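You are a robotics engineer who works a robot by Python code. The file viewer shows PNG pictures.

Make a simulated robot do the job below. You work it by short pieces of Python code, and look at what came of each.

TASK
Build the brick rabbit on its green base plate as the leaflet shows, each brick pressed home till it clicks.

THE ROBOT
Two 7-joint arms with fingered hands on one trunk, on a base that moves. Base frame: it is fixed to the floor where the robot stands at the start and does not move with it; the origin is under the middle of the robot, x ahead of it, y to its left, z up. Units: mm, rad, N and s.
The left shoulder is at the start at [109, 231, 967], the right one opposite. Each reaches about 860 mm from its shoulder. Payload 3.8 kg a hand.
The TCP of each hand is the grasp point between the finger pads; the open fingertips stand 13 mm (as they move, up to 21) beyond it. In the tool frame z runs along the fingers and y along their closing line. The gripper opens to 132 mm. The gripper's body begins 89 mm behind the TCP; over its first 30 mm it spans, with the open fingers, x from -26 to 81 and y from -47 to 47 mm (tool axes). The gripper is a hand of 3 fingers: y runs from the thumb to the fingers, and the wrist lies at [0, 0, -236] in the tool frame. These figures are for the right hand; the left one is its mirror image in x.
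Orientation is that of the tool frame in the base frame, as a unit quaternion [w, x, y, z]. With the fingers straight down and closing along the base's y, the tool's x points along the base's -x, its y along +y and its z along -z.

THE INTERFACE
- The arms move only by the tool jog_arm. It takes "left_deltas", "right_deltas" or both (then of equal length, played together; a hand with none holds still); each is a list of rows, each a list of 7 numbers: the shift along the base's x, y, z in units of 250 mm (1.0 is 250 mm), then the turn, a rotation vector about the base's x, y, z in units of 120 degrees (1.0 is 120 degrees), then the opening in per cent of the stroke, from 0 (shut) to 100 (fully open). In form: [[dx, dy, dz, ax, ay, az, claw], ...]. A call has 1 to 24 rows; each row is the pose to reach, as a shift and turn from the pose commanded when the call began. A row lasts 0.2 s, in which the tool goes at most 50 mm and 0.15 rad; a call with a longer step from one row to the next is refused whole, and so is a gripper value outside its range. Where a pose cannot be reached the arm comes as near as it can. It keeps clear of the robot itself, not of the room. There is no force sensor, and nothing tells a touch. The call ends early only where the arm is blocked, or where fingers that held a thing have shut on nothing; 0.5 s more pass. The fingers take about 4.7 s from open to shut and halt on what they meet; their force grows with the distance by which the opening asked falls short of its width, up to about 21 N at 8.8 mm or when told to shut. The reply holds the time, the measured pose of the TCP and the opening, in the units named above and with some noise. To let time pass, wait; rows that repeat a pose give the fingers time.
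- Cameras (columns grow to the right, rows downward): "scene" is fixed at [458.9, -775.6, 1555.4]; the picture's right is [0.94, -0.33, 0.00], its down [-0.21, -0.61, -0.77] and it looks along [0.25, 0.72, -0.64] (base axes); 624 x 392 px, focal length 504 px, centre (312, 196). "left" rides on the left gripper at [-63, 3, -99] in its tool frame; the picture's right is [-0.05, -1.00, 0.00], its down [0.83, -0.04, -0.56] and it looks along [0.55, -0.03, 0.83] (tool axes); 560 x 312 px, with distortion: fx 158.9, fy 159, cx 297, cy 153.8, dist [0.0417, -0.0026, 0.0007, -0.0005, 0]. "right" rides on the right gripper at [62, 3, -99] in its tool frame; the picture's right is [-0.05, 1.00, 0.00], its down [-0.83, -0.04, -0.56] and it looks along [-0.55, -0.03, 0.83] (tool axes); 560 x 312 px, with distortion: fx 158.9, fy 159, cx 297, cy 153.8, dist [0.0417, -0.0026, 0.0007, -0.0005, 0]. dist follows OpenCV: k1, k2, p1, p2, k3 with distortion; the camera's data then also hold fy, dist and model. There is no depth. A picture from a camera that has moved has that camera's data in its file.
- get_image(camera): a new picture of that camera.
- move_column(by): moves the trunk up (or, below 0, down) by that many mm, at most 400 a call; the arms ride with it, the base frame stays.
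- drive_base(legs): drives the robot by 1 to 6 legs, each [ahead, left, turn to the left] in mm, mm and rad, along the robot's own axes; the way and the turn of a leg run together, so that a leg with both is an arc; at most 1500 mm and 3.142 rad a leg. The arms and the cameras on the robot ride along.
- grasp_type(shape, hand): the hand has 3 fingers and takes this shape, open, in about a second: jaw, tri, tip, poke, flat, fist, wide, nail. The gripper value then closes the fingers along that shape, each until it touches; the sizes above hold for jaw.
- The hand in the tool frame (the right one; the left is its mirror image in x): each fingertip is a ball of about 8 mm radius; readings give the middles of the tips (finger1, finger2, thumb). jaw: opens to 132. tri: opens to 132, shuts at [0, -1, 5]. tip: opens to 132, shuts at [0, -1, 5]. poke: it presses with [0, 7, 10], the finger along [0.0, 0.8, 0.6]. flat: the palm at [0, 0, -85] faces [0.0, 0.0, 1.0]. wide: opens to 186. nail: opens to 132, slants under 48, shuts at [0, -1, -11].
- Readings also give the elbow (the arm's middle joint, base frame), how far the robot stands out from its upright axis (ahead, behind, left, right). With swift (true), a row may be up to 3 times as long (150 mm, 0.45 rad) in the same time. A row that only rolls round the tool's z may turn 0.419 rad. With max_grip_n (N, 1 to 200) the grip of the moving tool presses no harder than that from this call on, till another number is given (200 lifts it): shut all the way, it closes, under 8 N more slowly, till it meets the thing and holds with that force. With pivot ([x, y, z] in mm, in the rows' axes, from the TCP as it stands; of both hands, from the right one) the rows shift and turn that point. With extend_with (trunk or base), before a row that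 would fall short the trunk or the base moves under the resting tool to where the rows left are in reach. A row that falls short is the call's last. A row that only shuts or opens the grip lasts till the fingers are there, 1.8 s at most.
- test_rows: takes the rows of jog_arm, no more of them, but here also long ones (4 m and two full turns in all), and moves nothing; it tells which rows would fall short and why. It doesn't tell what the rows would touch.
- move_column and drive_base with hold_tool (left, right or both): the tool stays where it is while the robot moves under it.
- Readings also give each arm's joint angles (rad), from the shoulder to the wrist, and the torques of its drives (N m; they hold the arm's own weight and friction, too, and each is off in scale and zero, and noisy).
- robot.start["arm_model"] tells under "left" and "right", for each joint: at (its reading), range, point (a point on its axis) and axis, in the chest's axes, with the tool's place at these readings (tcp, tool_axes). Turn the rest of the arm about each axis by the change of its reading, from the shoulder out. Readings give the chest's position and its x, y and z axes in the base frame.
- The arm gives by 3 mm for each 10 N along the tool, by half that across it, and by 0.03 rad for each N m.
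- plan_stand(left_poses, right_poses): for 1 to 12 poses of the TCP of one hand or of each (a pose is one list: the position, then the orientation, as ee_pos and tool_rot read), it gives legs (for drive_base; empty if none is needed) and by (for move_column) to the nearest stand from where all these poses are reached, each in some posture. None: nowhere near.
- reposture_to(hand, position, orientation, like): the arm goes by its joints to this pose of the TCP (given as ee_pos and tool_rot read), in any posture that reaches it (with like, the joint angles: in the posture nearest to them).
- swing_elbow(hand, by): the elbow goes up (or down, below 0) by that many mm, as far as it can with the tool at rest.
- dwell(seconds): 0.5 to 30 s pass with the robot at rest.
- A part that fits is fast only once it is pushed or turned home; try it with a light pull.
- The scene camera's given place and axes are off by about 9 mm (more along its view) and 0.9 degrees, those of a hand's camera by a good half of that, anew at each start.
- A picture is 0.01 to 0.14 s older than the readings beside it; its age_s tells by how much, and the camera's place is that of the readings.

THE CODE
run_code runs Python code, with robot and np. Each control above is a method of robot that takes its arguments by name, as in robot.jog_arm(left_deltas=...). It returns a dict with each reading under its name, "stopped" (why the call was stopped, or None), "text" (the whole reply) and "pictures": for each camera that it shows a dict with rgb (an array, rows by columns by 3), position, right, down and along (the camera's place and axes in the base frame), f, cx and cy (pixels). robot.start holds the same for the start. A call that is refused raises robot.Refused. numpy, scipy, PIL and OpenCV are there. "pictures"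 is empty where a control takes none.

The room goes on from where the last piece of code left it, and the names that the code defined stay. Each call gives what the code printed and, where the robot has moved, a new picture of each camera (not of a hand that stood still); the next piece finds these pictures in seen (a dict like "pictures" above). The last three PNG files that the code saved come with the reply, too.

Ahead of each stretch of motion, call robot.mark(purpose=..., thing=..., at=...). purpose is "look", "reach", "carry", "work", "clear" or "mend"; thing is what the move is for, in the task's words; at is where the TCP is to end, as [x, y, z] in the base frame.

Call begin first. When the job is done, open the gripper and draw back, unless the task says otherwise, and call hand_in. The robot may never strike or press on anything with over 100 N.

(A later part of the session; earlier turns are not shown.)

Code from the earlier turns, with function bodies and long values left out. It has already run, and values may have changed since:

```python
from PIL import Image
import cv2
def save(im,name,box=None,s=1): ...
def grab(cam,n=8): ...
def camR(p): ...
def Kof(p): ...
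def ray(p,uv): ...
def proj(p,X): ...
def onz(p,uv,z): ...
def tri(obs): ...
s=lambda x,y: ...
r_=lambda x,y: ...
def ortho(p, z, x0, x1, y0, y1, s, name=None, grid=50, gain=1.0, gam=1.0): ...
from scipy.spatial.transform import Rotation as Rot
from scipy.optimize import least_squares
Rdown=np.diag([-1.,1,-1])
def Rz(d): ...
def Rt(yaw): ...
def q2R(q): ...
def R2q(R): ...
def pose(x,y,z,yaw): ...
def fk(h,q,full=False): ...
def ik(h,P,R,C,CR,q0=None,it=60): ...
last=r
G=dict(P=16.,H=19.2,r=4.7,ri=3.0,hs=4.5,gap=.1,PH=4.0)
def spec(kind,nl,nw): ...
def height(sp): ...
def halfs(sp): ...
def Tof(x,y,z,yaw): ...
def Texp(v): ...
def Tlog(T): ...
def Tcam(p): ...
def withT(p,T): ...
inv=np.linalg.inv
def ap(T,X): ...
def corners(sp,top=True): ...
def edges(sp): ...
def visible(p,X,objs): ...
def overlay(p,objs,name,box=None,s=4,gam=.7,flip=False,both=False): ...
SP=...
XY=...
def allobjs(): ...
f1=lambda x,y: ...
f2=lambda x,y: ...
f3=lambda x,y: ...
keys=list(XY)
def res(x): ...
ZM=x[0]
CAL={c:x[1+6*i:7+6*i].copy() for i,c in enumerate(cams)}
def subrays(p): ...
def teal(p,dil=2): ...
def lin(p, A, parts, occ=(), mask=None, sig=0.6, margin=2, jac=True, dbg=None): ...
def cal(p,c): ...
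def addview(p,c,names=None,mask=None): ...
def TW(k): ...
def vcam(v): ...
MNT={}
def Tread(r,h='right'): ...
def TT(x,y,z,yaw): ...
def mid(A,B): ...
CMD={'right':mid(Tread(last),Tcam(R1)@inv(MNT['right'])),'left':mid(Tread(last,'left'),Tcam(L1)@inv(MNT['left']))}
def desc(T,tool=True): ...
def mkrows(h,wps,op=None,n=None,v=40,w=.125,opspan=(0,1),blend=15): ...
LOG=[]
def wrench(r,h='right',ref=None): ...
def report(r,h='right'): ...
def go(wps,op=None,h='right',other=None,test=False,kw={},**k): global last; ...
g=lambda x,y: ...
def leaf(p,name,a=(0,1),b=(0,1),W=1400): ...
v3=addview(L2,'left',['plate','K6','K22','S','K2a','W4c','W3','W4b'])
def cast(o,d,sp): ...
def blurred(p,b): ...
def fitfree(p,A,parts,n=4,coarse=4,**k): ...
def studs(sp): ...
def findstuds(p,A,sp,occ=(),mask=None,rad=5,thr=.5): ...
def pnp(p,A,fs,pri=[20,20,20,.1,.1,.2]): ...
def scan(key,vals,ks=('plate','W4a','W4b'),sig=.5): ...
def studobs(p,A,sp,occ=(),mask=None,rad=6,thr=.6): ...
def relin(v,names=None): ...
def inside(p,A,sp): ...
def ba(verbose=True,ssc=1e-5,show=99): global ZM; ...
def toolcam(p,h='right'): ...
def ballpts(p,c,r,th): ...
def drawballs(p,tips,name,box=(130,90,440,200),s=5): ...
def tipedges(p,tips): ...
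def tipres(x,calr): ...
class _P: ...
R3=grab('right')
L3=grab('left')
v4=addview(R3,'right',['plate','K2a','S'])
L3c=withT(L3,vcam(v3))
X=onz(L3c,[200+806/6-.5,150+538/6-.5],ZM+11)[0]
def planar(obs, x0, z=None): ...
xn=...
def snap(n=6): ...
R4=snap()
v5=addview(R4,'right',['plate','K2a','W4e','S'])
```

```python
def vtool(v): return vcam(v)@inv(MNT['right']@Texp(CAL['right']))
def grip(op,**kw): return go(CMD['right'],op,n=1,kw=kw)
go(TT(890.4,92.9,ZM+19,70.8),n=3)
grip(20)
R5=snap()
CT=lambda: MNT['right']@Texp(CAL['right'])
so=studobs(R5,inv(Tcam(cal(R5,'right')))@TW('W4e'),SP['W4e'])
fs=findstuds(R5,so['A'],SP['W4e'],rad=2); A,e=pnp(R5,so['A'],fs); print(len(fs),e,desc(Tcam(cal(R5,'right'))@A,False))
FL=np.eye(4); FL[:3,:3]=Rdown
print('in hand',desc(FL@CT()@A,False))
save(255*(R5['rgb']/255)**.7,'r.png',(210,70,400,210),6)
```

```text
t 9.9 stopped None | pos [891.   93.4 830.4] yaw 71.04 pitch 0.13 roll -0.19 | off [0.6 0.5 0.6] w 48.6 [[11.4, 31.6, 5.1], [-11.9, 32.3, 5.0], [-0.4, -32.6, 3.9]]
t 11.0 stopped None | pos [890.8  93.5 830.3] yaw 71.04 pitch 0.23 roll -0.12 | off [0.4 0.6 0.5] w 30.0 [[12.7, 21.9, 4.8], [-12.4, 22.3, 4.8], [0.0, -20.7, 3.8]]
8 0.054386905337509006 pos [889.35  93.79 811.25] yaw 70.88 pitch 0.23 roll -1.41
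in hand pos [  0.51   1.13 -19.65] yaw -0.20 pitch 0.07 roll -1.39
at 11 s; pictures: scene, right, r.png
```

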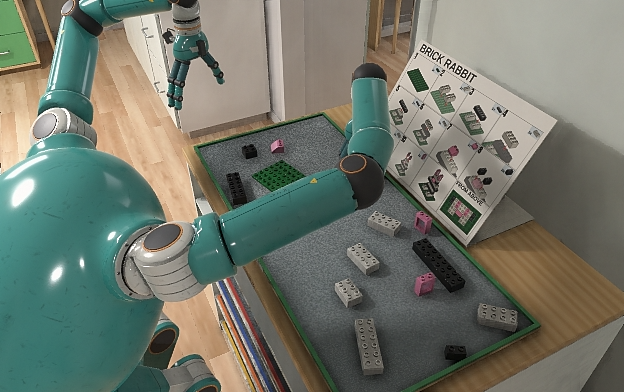

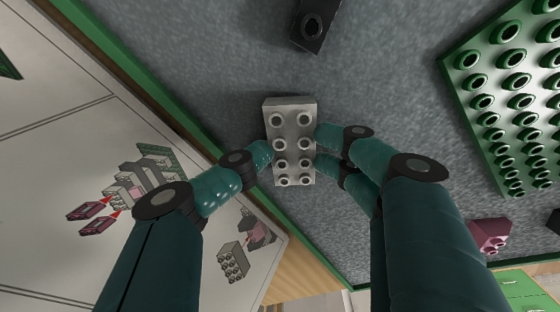

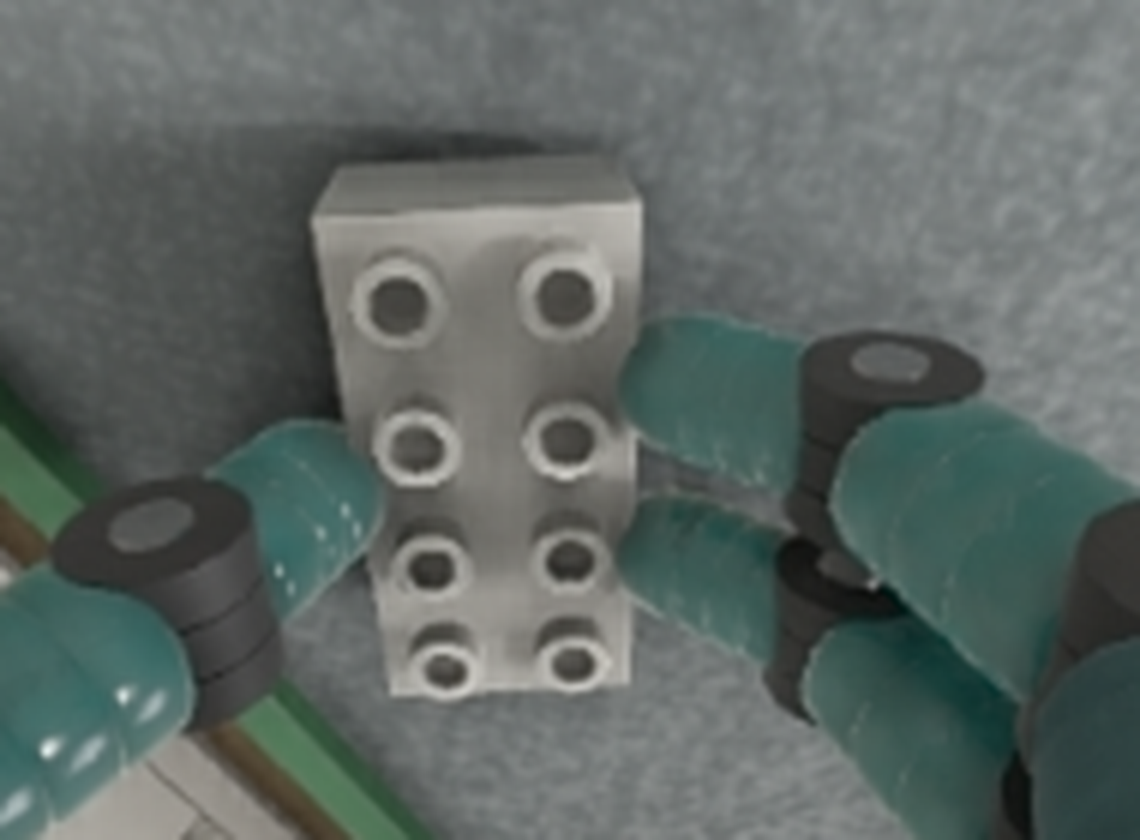

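```python
print(last['text'])
drawballs(R5,last['right_fingertips'],'a.png',box=(230,90,370,195),s=9)
L4=grab('left'); save(255*(L4['rgb'][::-1,::-1]/255)**.7,'l.png',(190,10,270,100),10)
q=withT(L4,vcam(v3)); box=(300,220,370,290); s_=14
im=np.array(Image.fromarray((255*(L4['rgb']/255)**.7).astype(np.uint8)).crop(box).resize((70*s_,70*s_),Image.BICUBIC))
for c in last['right_fingertips'][:2]:
    for u,v in (ballpts(q,ap(Tread(last),c),7.2,np.linspace(0,6.28,40))+.5-box[:2])*s_-.5: cv2.circle(im,(int(u),int(v)),1,(255,40,0),-1)
save(im[::-1,::-1],'b.png')
print(wrench(last,ref=LOG[-2][0]))
```

```text
clock: 11.0
left_ee_pos: [565.3, 355.1, 971.2]
left_tool_rot: [-0.001, 0.882, -0.471, 0.0]
left_gripper_width: 132.0
left_shape: jaw
left_fingertips: [[-12.4, 74.3, 5.0], [12.0, 73.7, 5.4], [0.3, -74.6, 3.8]]
left_joint angles: [2.737, 1.456, -1.457, 1.937, -0.972, 1.836, 1.342]
left_joint torques: [9.9, -1.63, 4.63, -2.84, -0.06, 0.11, -0.08]
left_elbow: [343.1, 528.8, 1109.5]
right_ee_pos: [890.8, 93.5, 830.3]
right_tool_rot: [-0.001, -0.581, 0.814, -0.002]
right_gripper_width: 30.0
right_shape: jaw
right_fingertips: [[12.7, 21.9, 4.8], [-12.4, 22.3, 4.8], [0.0, -20.7, 3.8]]
right_joint angles: [2.3, 0.949, -1.381, 1.232, 1.759, -1.684, -1.632]
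right_joint torques: [16.0, 2.94, 5.62, -0.96, 0.05, -0.07, 0.02]
right_elbow: [753.9, -168.5, 1028.9]
right joints allow a turn about the tool's z of: [4.712, -1.396]
trunk travel left (down, up): [-247.0, 234.0]
robot x, y, heading: [246.7, -3.0, 0.382]
stands out: [691.0, 298.0, 525.0, 411.0]
chest position: [304.6, 21.9, 951.8]
chest axes: [[0.7563, 0.3006, -0.5812], [-0.3693, 0.9293, 0.0], [0.5401, 0.2146, 0.8138]]
[-0.613 -0.454  0.785  0.08  -0.112 -0.01 ]
at 11 s; pictures: a.png, l.png, b.png
```

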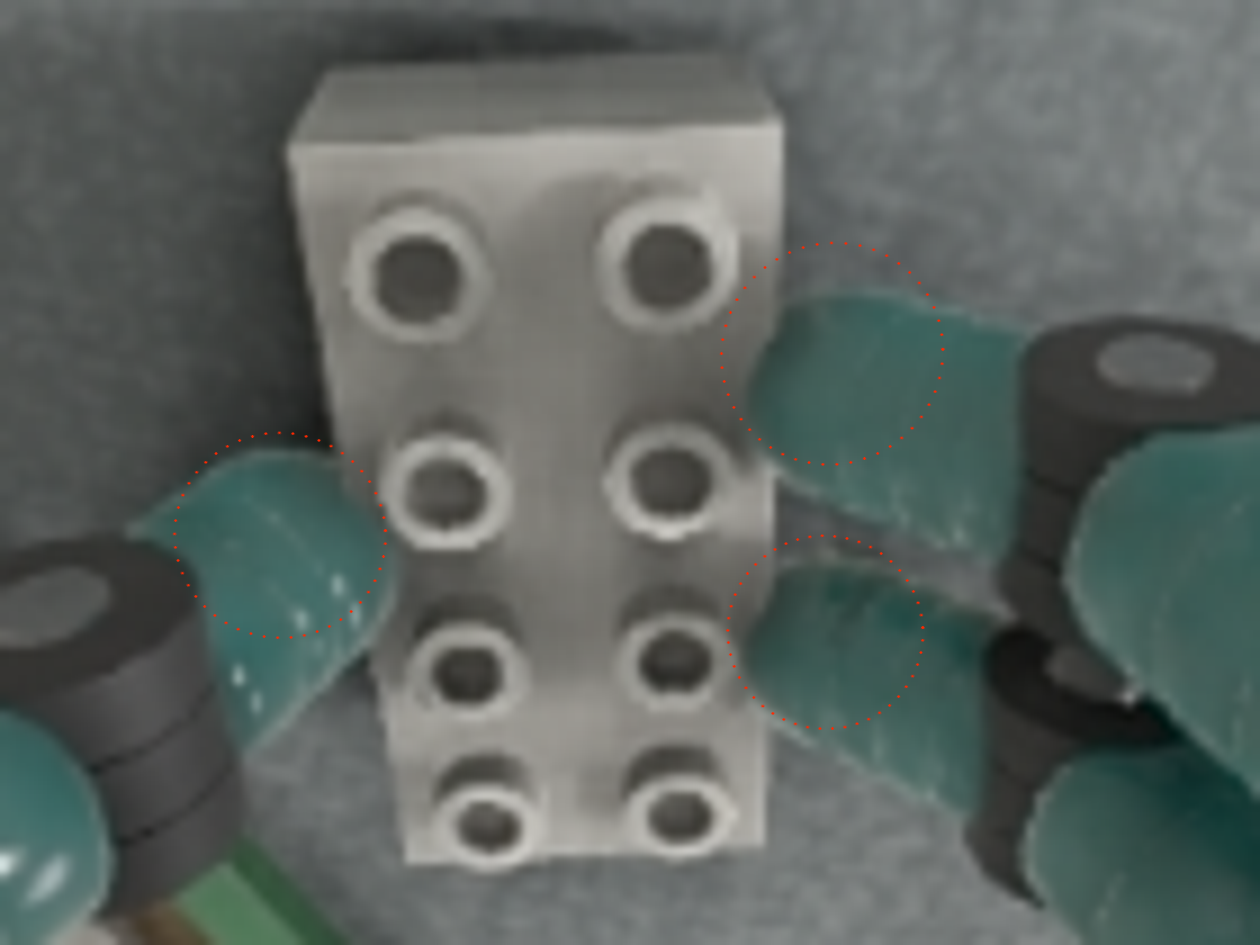

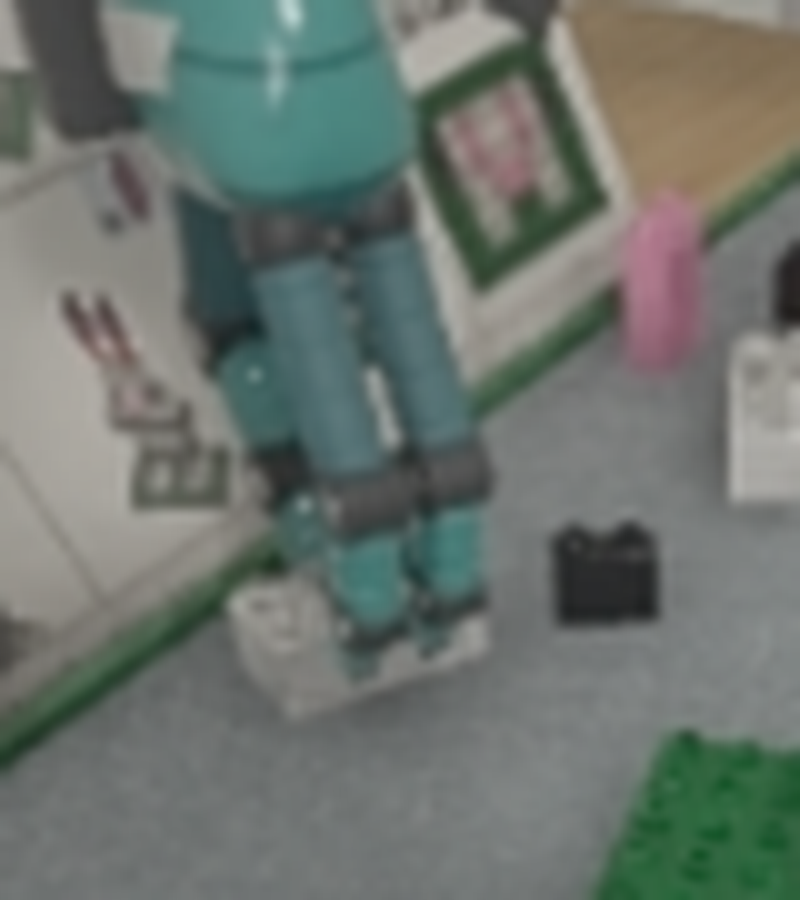

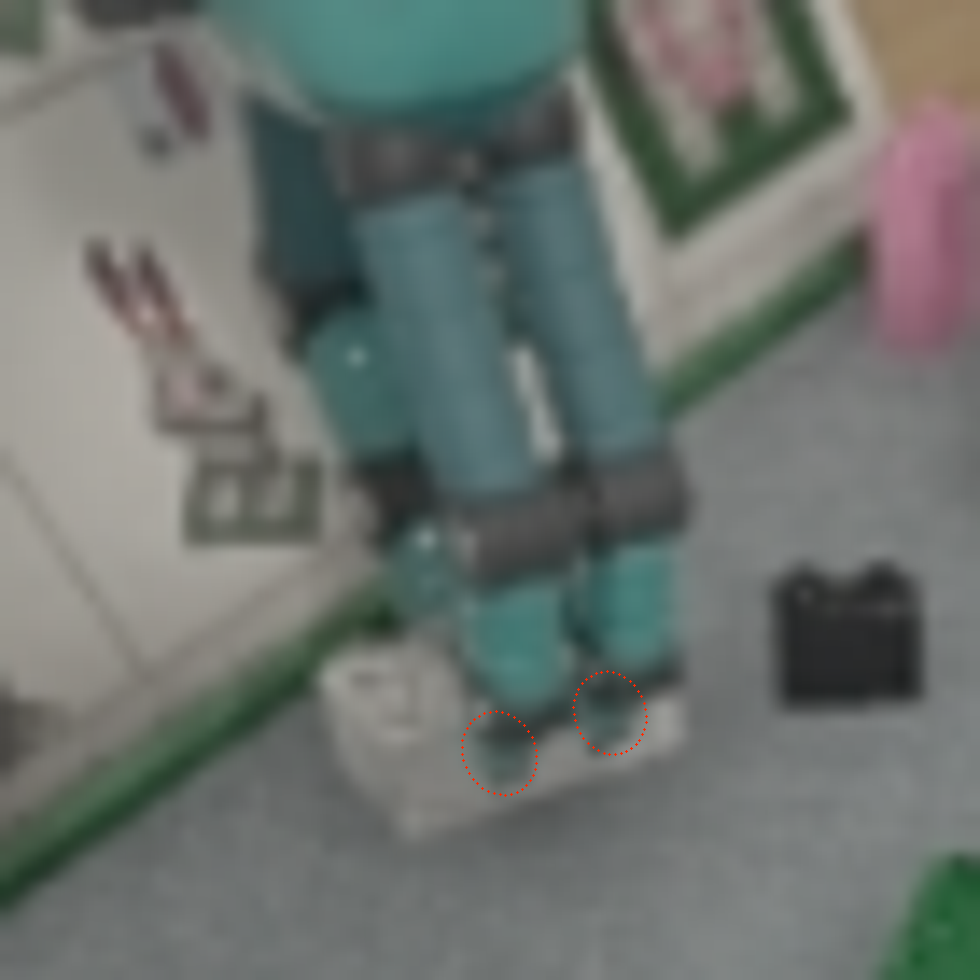

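```python
HH=G['H']; PH=G['PH']
def up(T,dz): T=T.copy(); T[2,3]+=dz; return T
def slot(k):
    u,v,l,a=SLOT[k]; return Tof(u,v,G['PH']+l*G['H'],a)
SLOT=dict(W4e=(0,32,0,0),W4d=(0,-32,0,0))
def inhand(p,k,B0,pri=[5,5,5,.05,.05,.05],rad=4,mask=None):
    A=inv(CT())@B0
    for rd in (rad,2):
        fs=findstuds(p,A,SP[k],rad=rd,mask=mask); A,e=pnp(p,A,fs,pri)
    B=CT()@A; print('in hand',len(fs),round(e,3),desc(FL@B,False)); return B
B=CT()@A
tgt=TW('plate')@slot('W4e')@inv(B)
robot.mark(purpose='carry',thing='white 2x4 brick (first foot)',at=tgt[:3,3].round().tolist())
go(up(CMD['right'],25),n=3)
R6=snap(); B=inhand(R6,'W4e',B)
save(255*(R6['rgb']/255)**.7,'r.png',(210,70,400,210),6)
```

```text
t 12.0 stopped None | pos [889.7  94.4 855.2] yaw 71.04 pitch 0.23 roll -0.12 | off [-0.7  1.5  0.4] w 29.6 [[12.7, 21.9, 4.8], [-12.4, 22.3, 4.8], [0.0, -20.7, 3.8]]
in hand 8 0.071 pos [  0.89   0.88 -20.22] yaw -0.06 pitch -0.26 roll -1.41
at 12 s; pictures: scene, right, r.png
```

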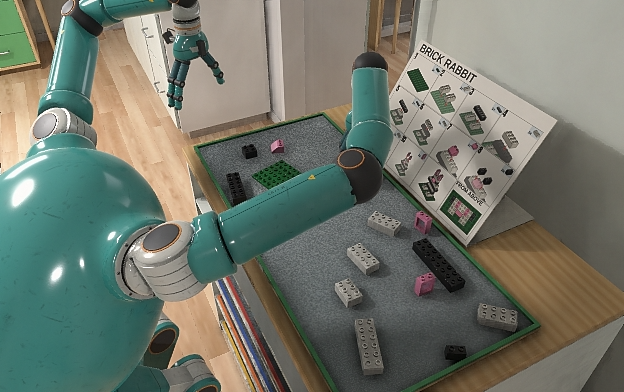

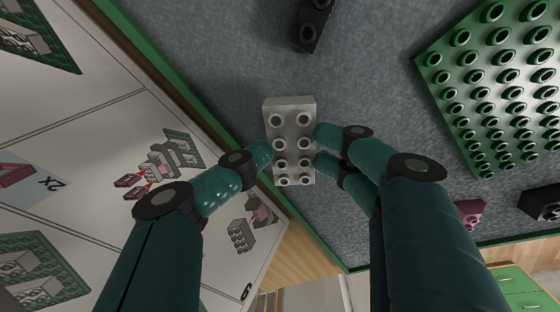

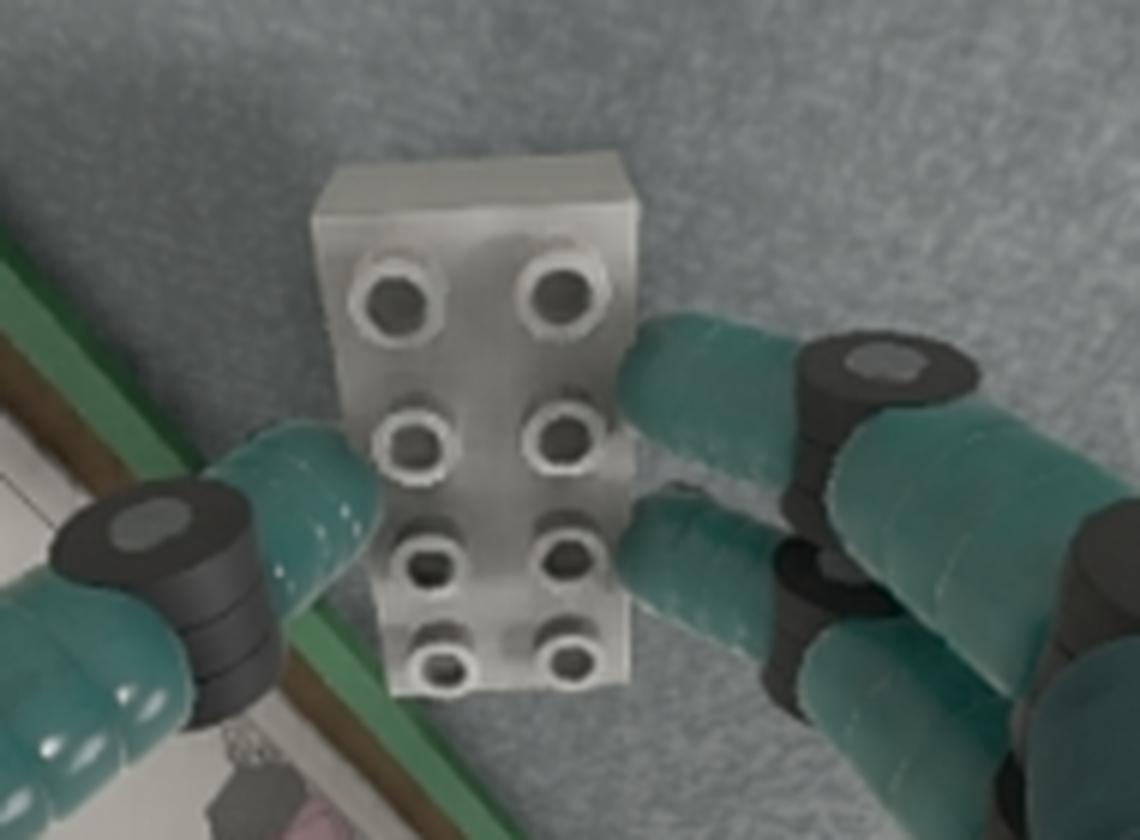

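```python
def refine(p,A,k,n=4,mask=None,dbg=None):
    m=teal(p,1) if mask is None else mask
    for i in range(n):
        o=lin(p,A,[(SP[k],np.eye(4))],mask=m,sig=.5,dbg=dbg); A=A@Texp(o['d']*1.2)
    print('photo  ',desc(FL@CT()@A,False),np.sqrt(np.diag(o['C']))); return A
refine(R6,inv(CT())@B,'W4e')
tgt=TW('plate')@slot('W4e')@inv(B); print(desc(tgt))
go([up(tgt,22),up(tgt,9)])
R7=snap(); B=inhand(R7,'W4e',B); Bp=CT()@refine(R7,inv(CT())@B,'W4e')
v6=addview(R7,'right',['plate','K22','S']); v6['occ']=[(SP['W4e'],vtool(v6)@B)]
for i in range(2): relin(v6); ba(i==1,show=3)
for b in (B,Bp): print('rel slot',desc(inv(TW('plate')@slot('W4e'))@vtool(v6)@b,False))
overlay(withT(R7,vcam(v6)),[(SP[k],TW(k)) for k in v6['names']]+[(SP['W4e'],vtool(v6)@B)],'r.png',s=2.7)
```

```text
photo   pos [  0.86   0.98 -20.14] yaw -0.16 pitch -0.45 roll -1.12 [0.114 0.1   0.123 0.004 0.003 0.002]
pos [704.48 160.81 837.36] yaw 22.78 pitch 0.25 roll 1.41
t 14.2 stopped None | pos [704.5 162.8 847.7] yaw 22.96 pitch 0.54 roll 1.39 | off [0.  2.  1.3] w 29.6 [[12.7, 21.9, 4.8], [-12.4, 22.3, 4.8], [0.0, -20.7, 3.8]]
in hand 8 0.052 pos [  0.73   0.94 -19.97] yaw -0.40 pitch -0.51 roll -1.65
photo   pos [  0.91   0.72 -20.02] yaw -0.32 pitch -0.87 roll -2.08 [0.084 0.1   0.111 0.004 0.003 0.002]
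rms 0.78 ZM 810.61+-0.84 dPH,scale% [-0.  0.] [0.001 0.001]
rms 0.78 ZM 810.61+-0.84 dPH,scale% [-0.  0.] [0.001 0.001]
scene [0.57 0.78 2.02 7.08 0.65 3.87] [1.51 1.07 0.78 2.08 2.26 2.19]
right [ 4.16 -0.32  7.9   3.31  8.37  1.74] [0.29 0.55 0.76 0.92 1.04 1.32]
left [-0.66  4.28  0.64 -2.92  4.88 -0.66] [0.44 0.64 0.79 1.56 1.68 1.8 ]
right cam in tool [ 57.962   6.939 -91.851]
{'plate': [717.2, 133.1, 22.7], 'W4a': [915.5, 34.9, 62.7], 'W4b': [866.2, -79.0, -55.1], 'W4c': [782.4, -156.3, -77.6], 'W4d': [948.0, -365.1, -35.4], 'W3': [722.3, -225.7, -82.6], 'W6': [710.4, -341.6, 75.6], 'K8': [914.3, -219.2, -84.6], 'K6': [594.9, 147.2, 87.8], 'K2a': [851.0, 31.0, 42.7], 'K2b': [840.4, -402.5, -22.2], 'K22': [660.5, 282.0, 5.2], 'S': [733.8, 279.8, -10.5], 'Ea': [939.9, -112.6, -72.3], 'Eb': [859.9, -262.8, 5.4], 'W4e': [890.8, 93.8, 70.8]}
right [ 0.29 -0.51  0.16 -3.12 -0.31  3.71] {'K2a': 5.9, 'S': 2.7} {'plate': (23, 0.12)}
right [ 0.73  0.59  0.26 -2.91 -1.24 -0.83] {} {'plate': (34, 0.1), 'W4e': (8, 0.11)}
right [-0.38  0.16 -0.41  3.16  1.97 -1.59] {} {'plate': (29, 0.11), 'K22': (4, 0.15)}
rel slot pos [-0.41  0.92 10.84] yaw -0.00 pitch 0.15 roll -0.22
rel slot pos [-0.22  0.7  10.77] yaw 0.07 pitch -0.21 roll -0.65
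at 14 s; pictures: scene, right, r.png
```

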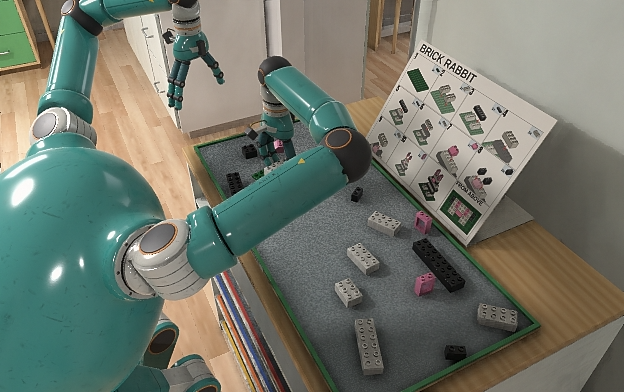

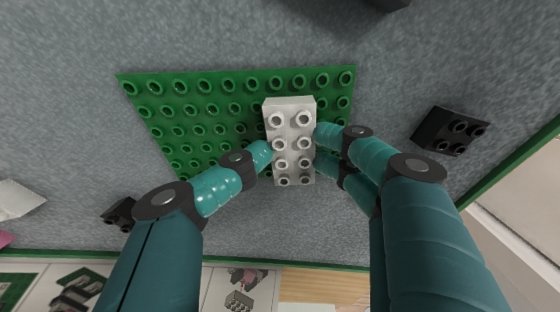

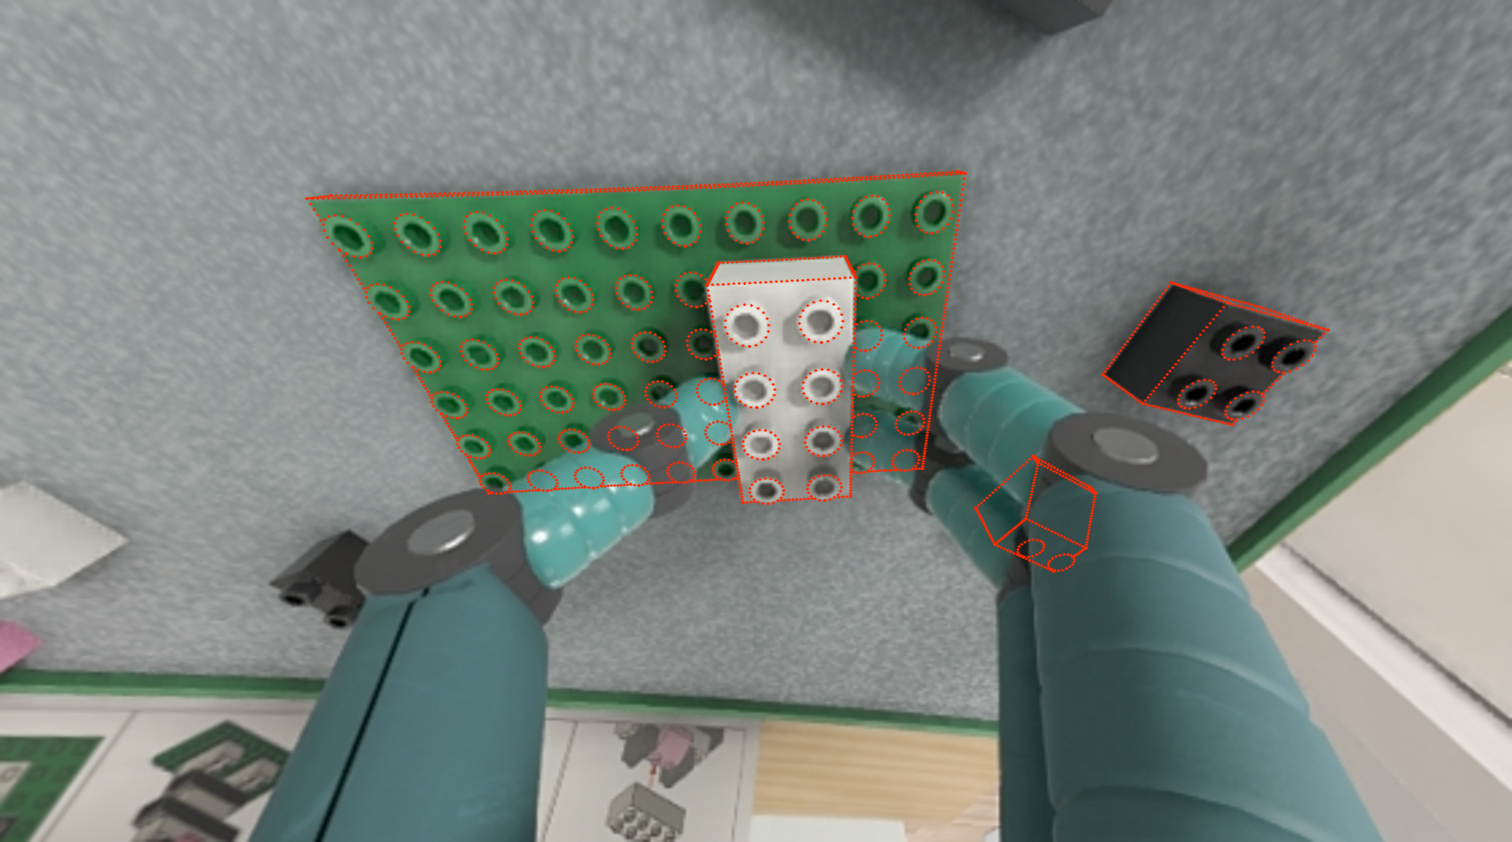

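```python
PL=TW('plate'); DONE=[]
def parts(): return [(SP['plate'],np.eye(4))]+[(SP[k],slot(k)) for k in DONE]
def structure(p,held=None,verbose=True,rad=5):
    Tc=Tcam(cal(p,'right')); A0=A=inv(Tc)@PL; m=teal(p,1); ps=parts(); p0=withT(p,np.eye(4))
    for rd in (rad,2):
        fs=[]; who=[]
        for i,(sp,T) in enumerate(ps):
            occ=[(s_,A@T_) for j,(s_,T_) in enumerate(ps) if j>i]+([held] if held else [])
            f=findstuds(p,A@T,sp,occ,m,rad=rd,thr=.7); fs+=[(ap(T,a[0]),)+a[1:] for a in f]; who+=[i]*len(f)
        A,e=pnp(p,A0,fs,[5,5,3,.006,.006,.05])
    err=np.array([f[1] for f in fs])-proj(p0,ap(A,[f[0] for f in fs])); who=np.array(who)
    if verbose: print('plate',round(e,3),desc(Tc@A,False),{(['plate']+DONE)[i]:(int((who==i).sum()),np.median(err[who==i],0).round(2).tolist()) for i in np.unique(who)})
    return A
def meas(k,pic=True,photo=False,box=(150,30,450,230),**kw):
    global B,P_,AP,REL
    P_=snap(); B=inhand(P_,k,B,**kw)
    if photo: B=mid(B,CT()@refine(P_,inv(CT())@B,k))
    AB=inv(CT())@B; AP=structure(P_,(SP[k],AB)); REL=inv(AP@slot(k))@AB
    print('REL',desc(REL,False))
    if pic: overlay(withT(P_,np.eye(4)),[(s_,AP@T) for s_,T in parts()]+[(SP[k],AB)],'r.png',box,4.5)
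def corr(k,dz,rot=(0,0,1),lat=1):
    # command that removes the lateral error and moves by dz
    W=PL@slot(k); x=Tlog(REL); T=CMD['right']; c=(T@B)[:3,3]
    D=np.eye(4); D[:3,:3]=Rot.from_rotvec(-W[:3,:3]@(x[3:]*rot)).as_matrix()
    D[:3,3]=c-D[:3,:3]@c+W[:3,:3]@[-x[0]*lat,-x[1]*lat,dz]
    return D@T
REL=inv(TW('plate')@slot('W4e'))@vtool(v6)@mid(B,Bp)
ref=last
go(corr('W4e',-7.8),n=3); print('F',wrench(last,ref=ref))
meas('W4e')
```

```text
t 15.1 stopped None | pos [706.1 161.5 839.9] yaw 22.96 pitch 0.51 roll 1.51 | off [1.  1.3 1.3] w 29.6 [[12.7, 21.9, 4.8], [-12.4, 22.3, 4.8], [0.0, -20.7, 3.8]]
F [-0.421 -1.207 -0.258 -0.023 -0.103 -0.065]
in hand 8 0.071 pos [  0.75   0.99 -19.78] yaw -0.60 pitch -0.71 roll -1.55
plate 0.055 pos [717.89 133.79 810.08] yaw 22.50 pitch -0.07 roll -0.15 {'plate': (31, [0.0, -0.0])}
REL pos [-0.04  0.02  3.83] yaw -0.12 pitch -0.14 roll 0.08
at 15 s; pictures: scene, right, r.png
```

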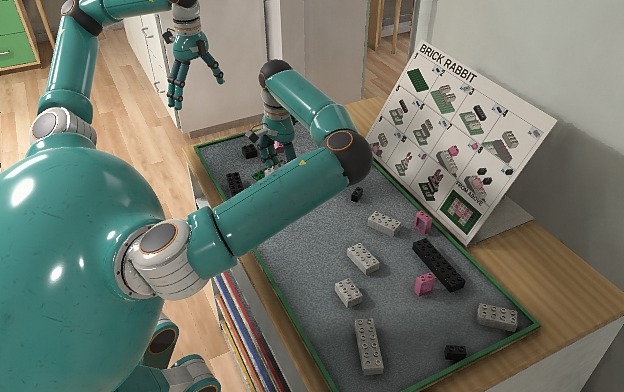

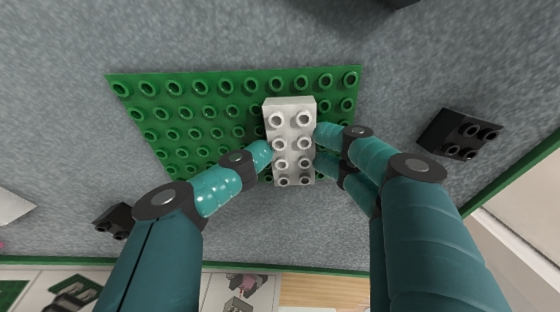

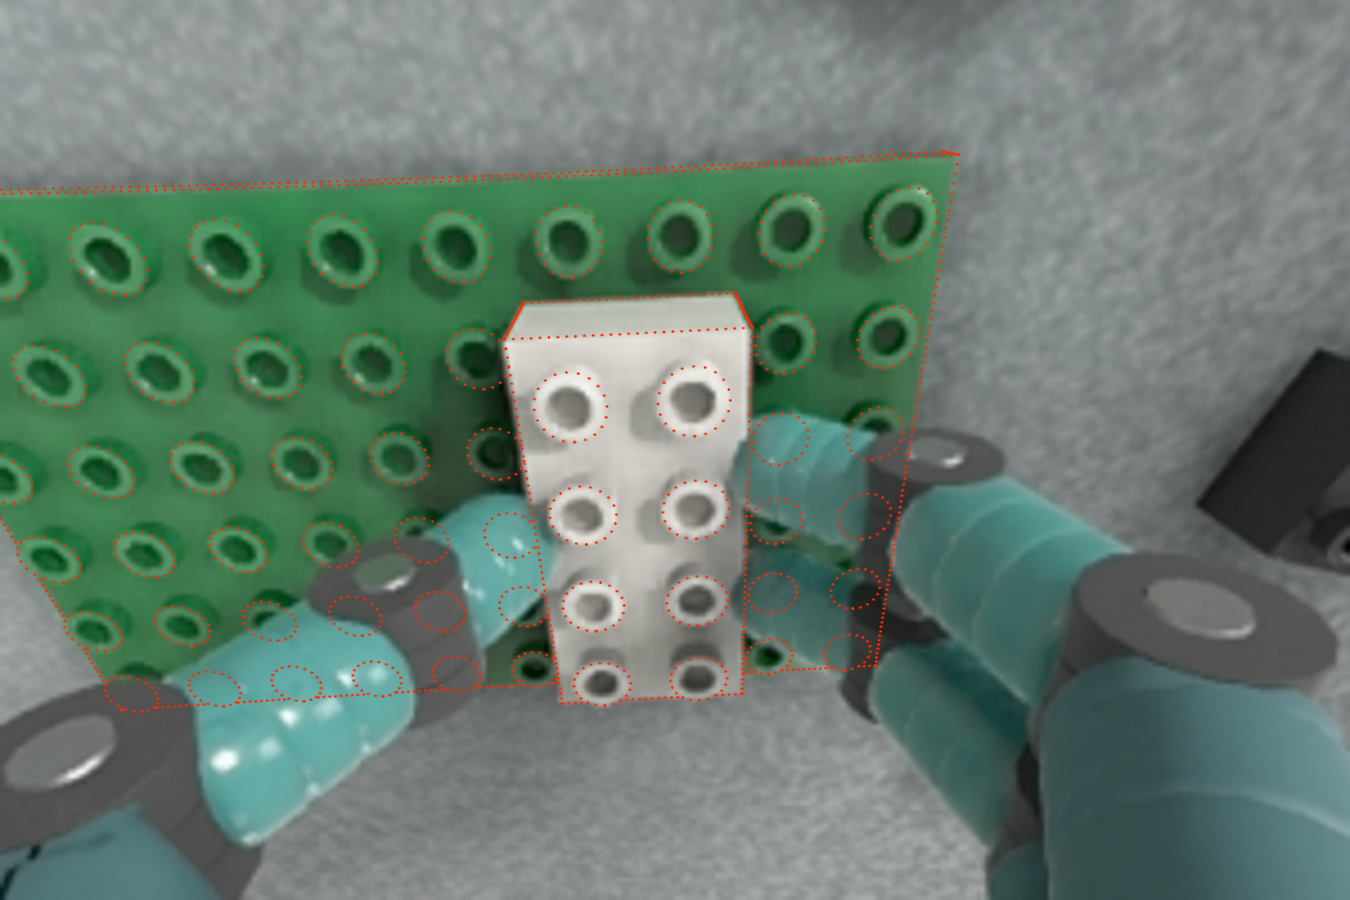

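```python
robot.mark(purpose='work',thing='press the first foot home',at=tgt[:3,3].round().tolist())
go(up(CMD['right'],-8.5),n=3); print('F',wrench(last,ref=ref))
meas('W4e')
```

```text
t 15.9 stopped None | pos [705.  161.1 838.4] yaw 22.96 pitch 0.13 roll 1.66 | off [-0.1  0.9  8.3] w 29.4 [[11.5, 21.9, 4.1], [-11.3, 20.8, 4.7], [0.0, -20.7, 3.8]]
F [ -0.675  -0.23  -14.882  -0.001  -0.368  -0.026]
in hand 8 0.049 pos [  0.91   0.89 -19.02] yaw -0.62 pitch -0.77 roll -1.49
plate 0.082 pos [716.92 133.18 810.4 ] yaw 22.59 pitch -0.19 roll -0.16 {'plate': (31, [0.01, 0.01])}
REL pos [ 0.25 -0.05  3.05] yaw -0.16 pitch -0.42 roll 0.37
at 16 s; pictures: scene, r.png
```

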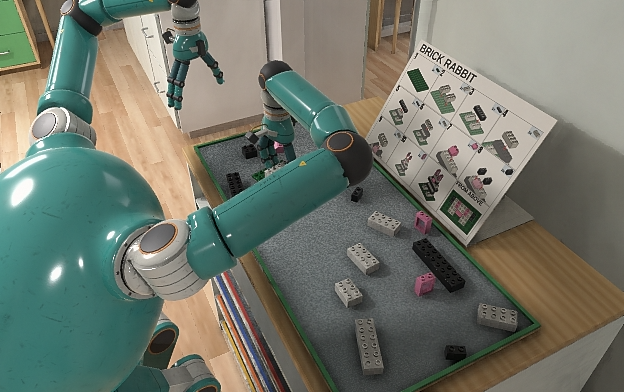

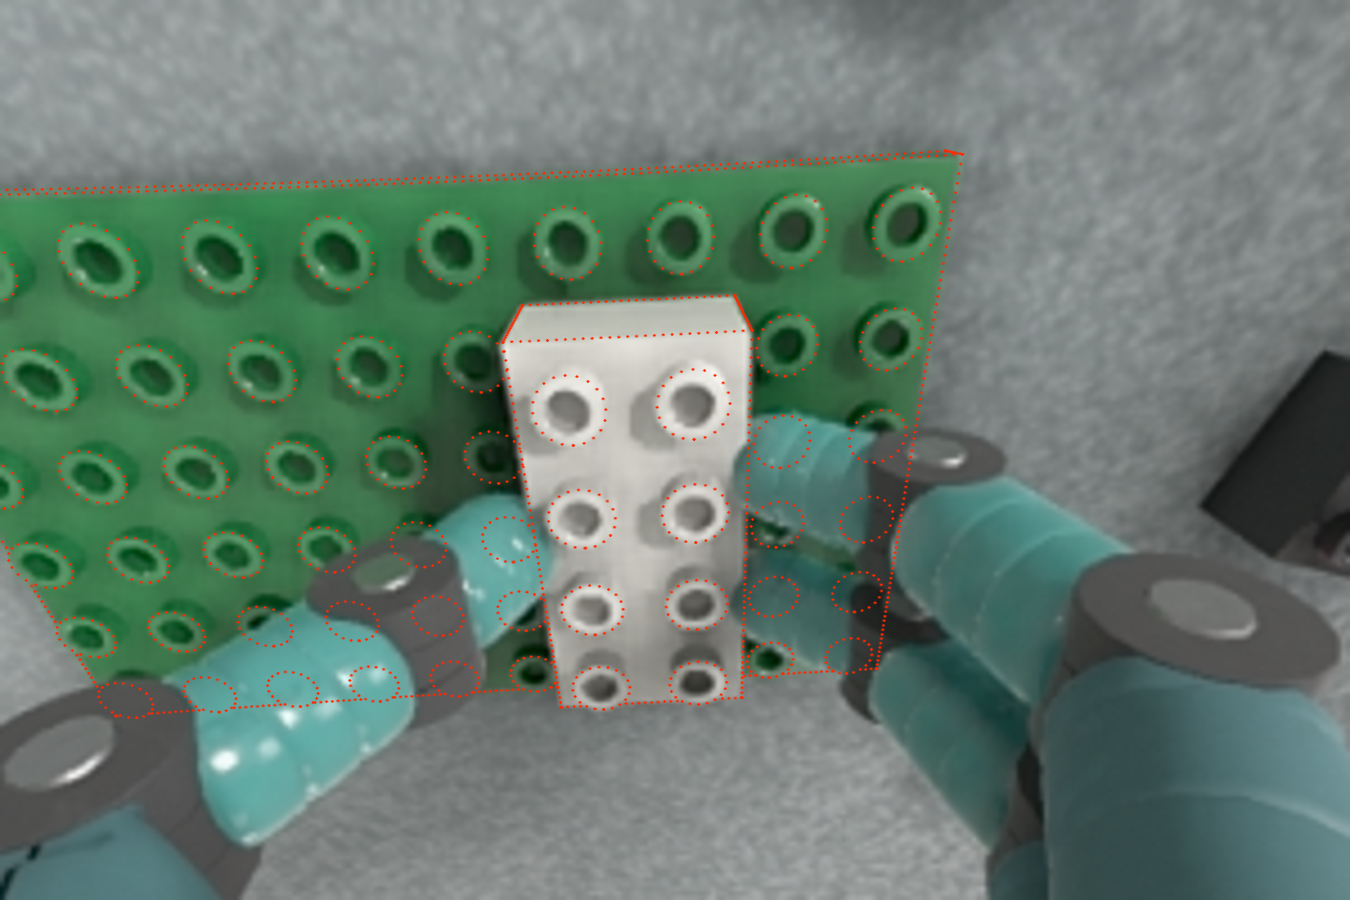

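```python
go(up(CMD['right'],-6),n=3); print('F',wrench(last,ref=ref))
meas('W4e')
```

```text
t 16.9 stopped None | pos [705.8 161.9 833.8] yaw 22.95 pitch -0.14 roll 1.84 | off [0.7 1.7 9.7] w 30.5 [[11.5, 21.9, 4.1], [-11.3, 20.8, 4.7], [0.0, -20.7, 3.8]]
F [ -0.195  -0.077 -20.952  -0.015  -0.227  -0.025]
in hand 8 0.067 pos [  0.78   0.92 -18.21] yaw -0.62 pitch -0.50 roll -2.05
plate 0.082 pos [717.59 133.88 809.76] yaw 22.53 pitch -0.22 roll -0.16 {'plate': (32, [-0.01, 0.0])}
REL pos [ 0.17 -0.11  0.25] yaw -0.20 pitch -0.44 roll -0.05
at 17 s; pictures: scene, right, r.png
```

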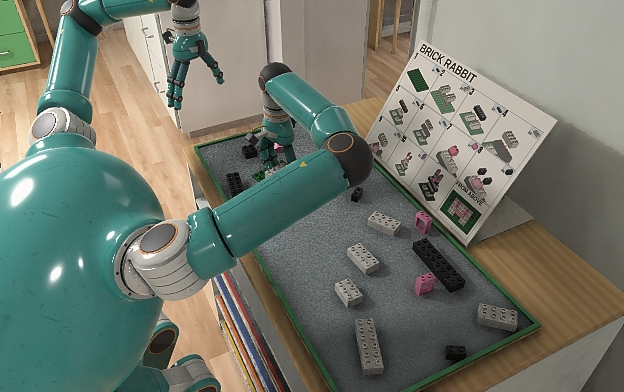

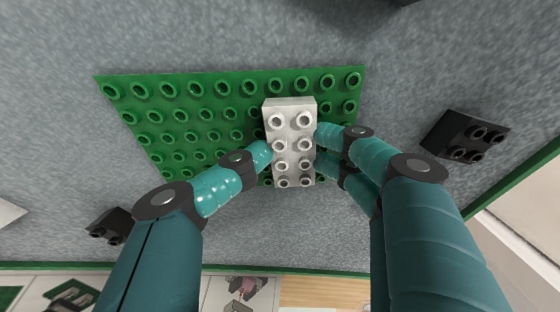

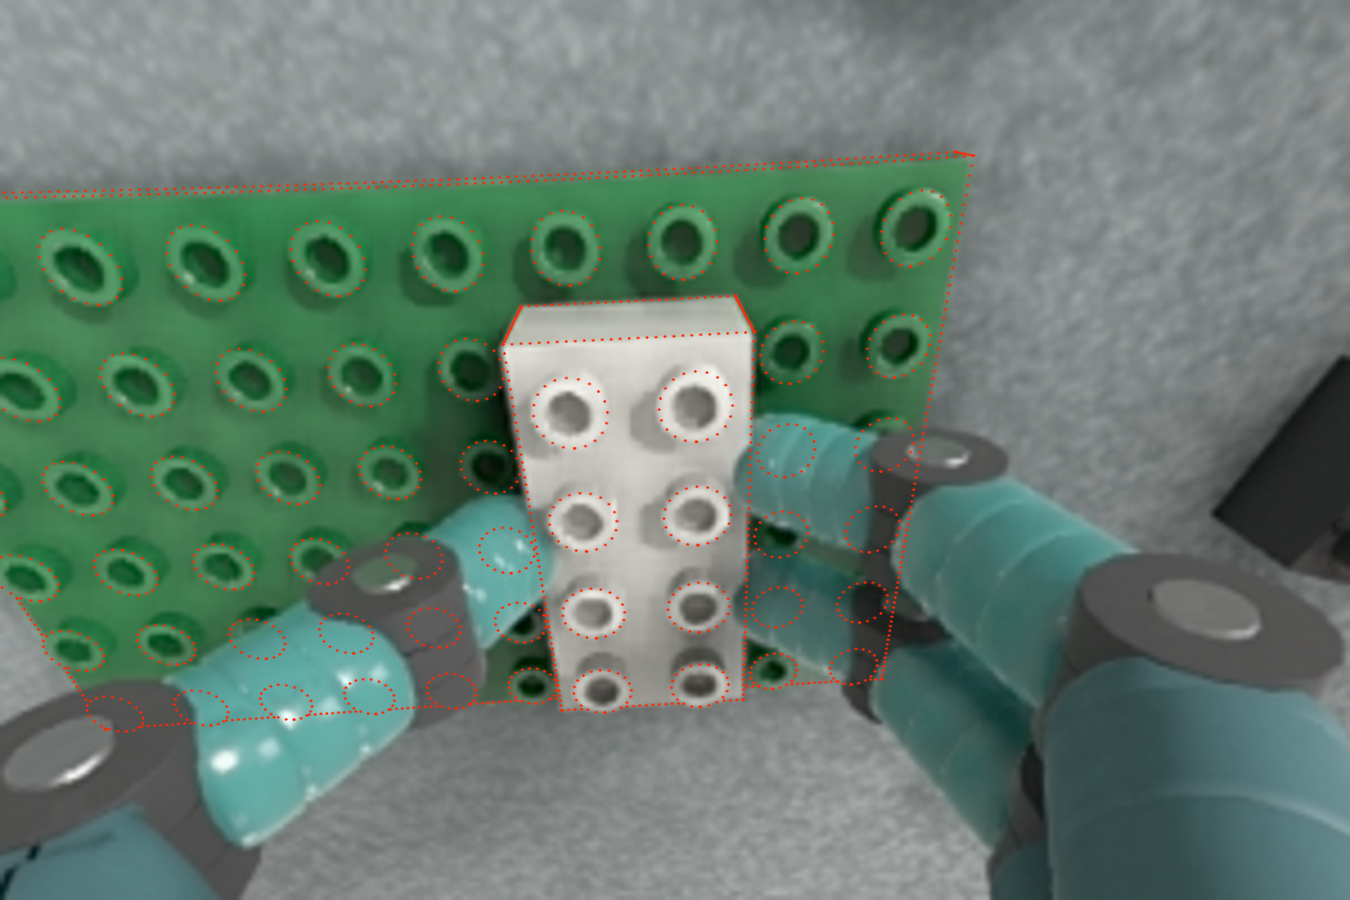

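```python
z0=CMD['right'][2,3]
go(up(CMD['right'],-3.5),n=2); print('F',wrench(last,ref=ref))
meas('W4e',pic=False)
robot.mark(purpose='work',thing='light pull on the first foot',at=tgt[:3,3].round().tolist())
go(up(CMD['right'],3.5+12),n=4); print('F',wrench(last,ref=ref))
meas('W4e')
```

```text
t 17.5 stopped None | pos [705.7 161.8 833.4] yaw 22.84 pitch -0.27 roll 1.93 | off [ 0.6  1.6 12.8] w 30.7 [[11.5, 21.9, 4.1], [-11.3, 20.8, 4.7], [0.0, -20.7, 3.8]]
F [ -2.851   1.409 -25.079  -0.204  -0.423  -0.034]
in hand 8 0.054 pos [  0.71   1.22 -17.94] yaw -0.45 pitch -0.18 roll -1.73
plate 0.082 pos [716.99 133.2  809.63] yaw 22.50 pitch -0.12 roll -0.06 {'plate': (31, [0.01, 0.01])}
REL pos [0.11 0.08 0.16] yaw -0.09 pitch -0.28 roll 0.28
t 18.7 stopped None | pos [705.8 160.8 835.6] yaw 23.07 pitch 0.42 roll 1.37 | off [ 0.7  0.6 -0.5] w 30.2 [[11.5, 21.9, 4.1], [-11.3, 20.8, 4.7], [0.0, -20.7, 3.8]]
F [-0.38   0.171 -0.435 -0.311 -0.131  0.012]
in hand 8 0.052 pos [  0.76   1.01 -19.4 ] yaw -0.44 pitch -0.68 roll -1.74
plate 0.036 pos [717.78 131.84 810.15] yaw 22.75 pitch -0.14 roll -0.17 {'plate': (31, [-0.01, -0.0])}
REL pos [ 0.02 -0.08  0.25] yaw -0.18 pitch -0.18 roll -0.19
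at 19 s; pictures: scene, r.png
```

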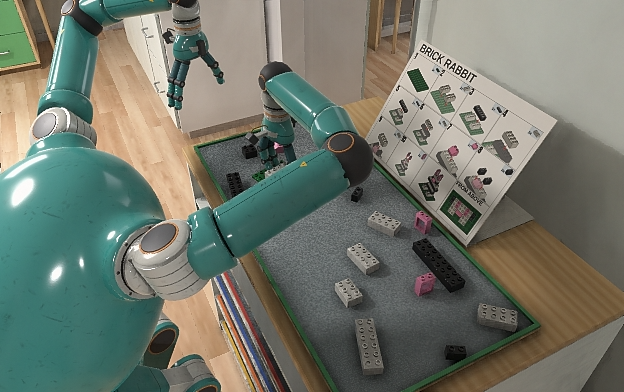

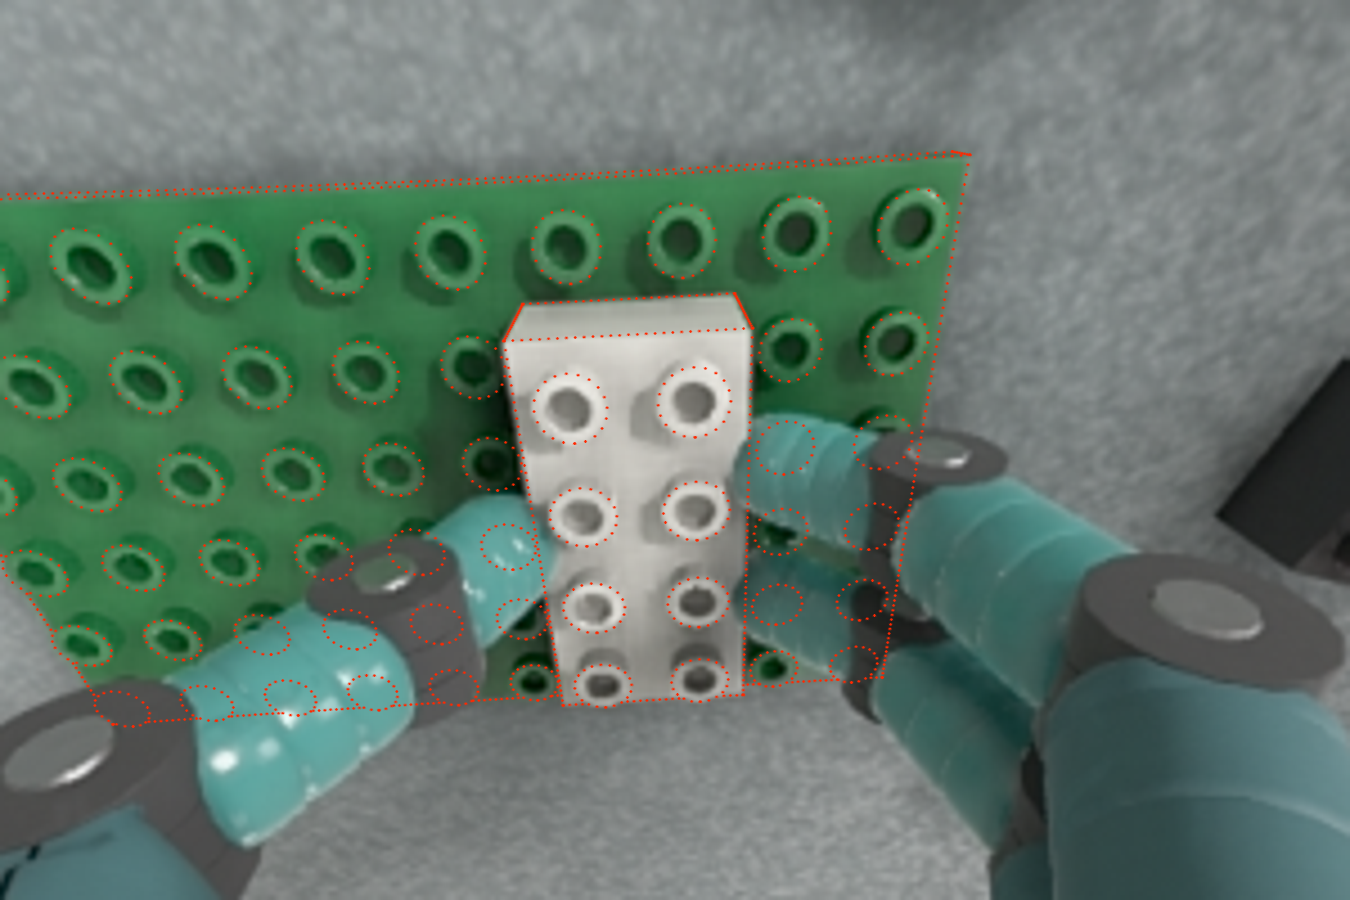

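```python
go(up(CMD['right'],2.5),n=1); print('F',wrench(last,ref=ref))
meas('W4e',pic=False)
```

```text
t 19.3 stopped None | pos [704.  160.6 837.9] yaw 23.07 pitch 0.42 roll 1.37 | off [-1.1  0.4 -0.7] w 30.1 [[11.5, 21.9, 4.1], [-11.3, 20.8, 4.7], [0.0, -20.7, 3.8]]
F [-0.376 -0.742  1.621 -0.035 -0.106 -0.003]
in hand 8 0.106 pos [  0.73   1.07 -19.61] yaw -0.38 pitch -0.47 roll -1.05
plate 0.063 pos [716.43 132.57 812.27] yaw 22.78 pitch 0.09 roll 0.38 {'plate': (31, [-0.02, 0.03])}
REL pos [ 0.06 -0.05  0.21] yaw -0.11 pitch -0.15 roll -0.02
at 19 s; pictures: scene
```

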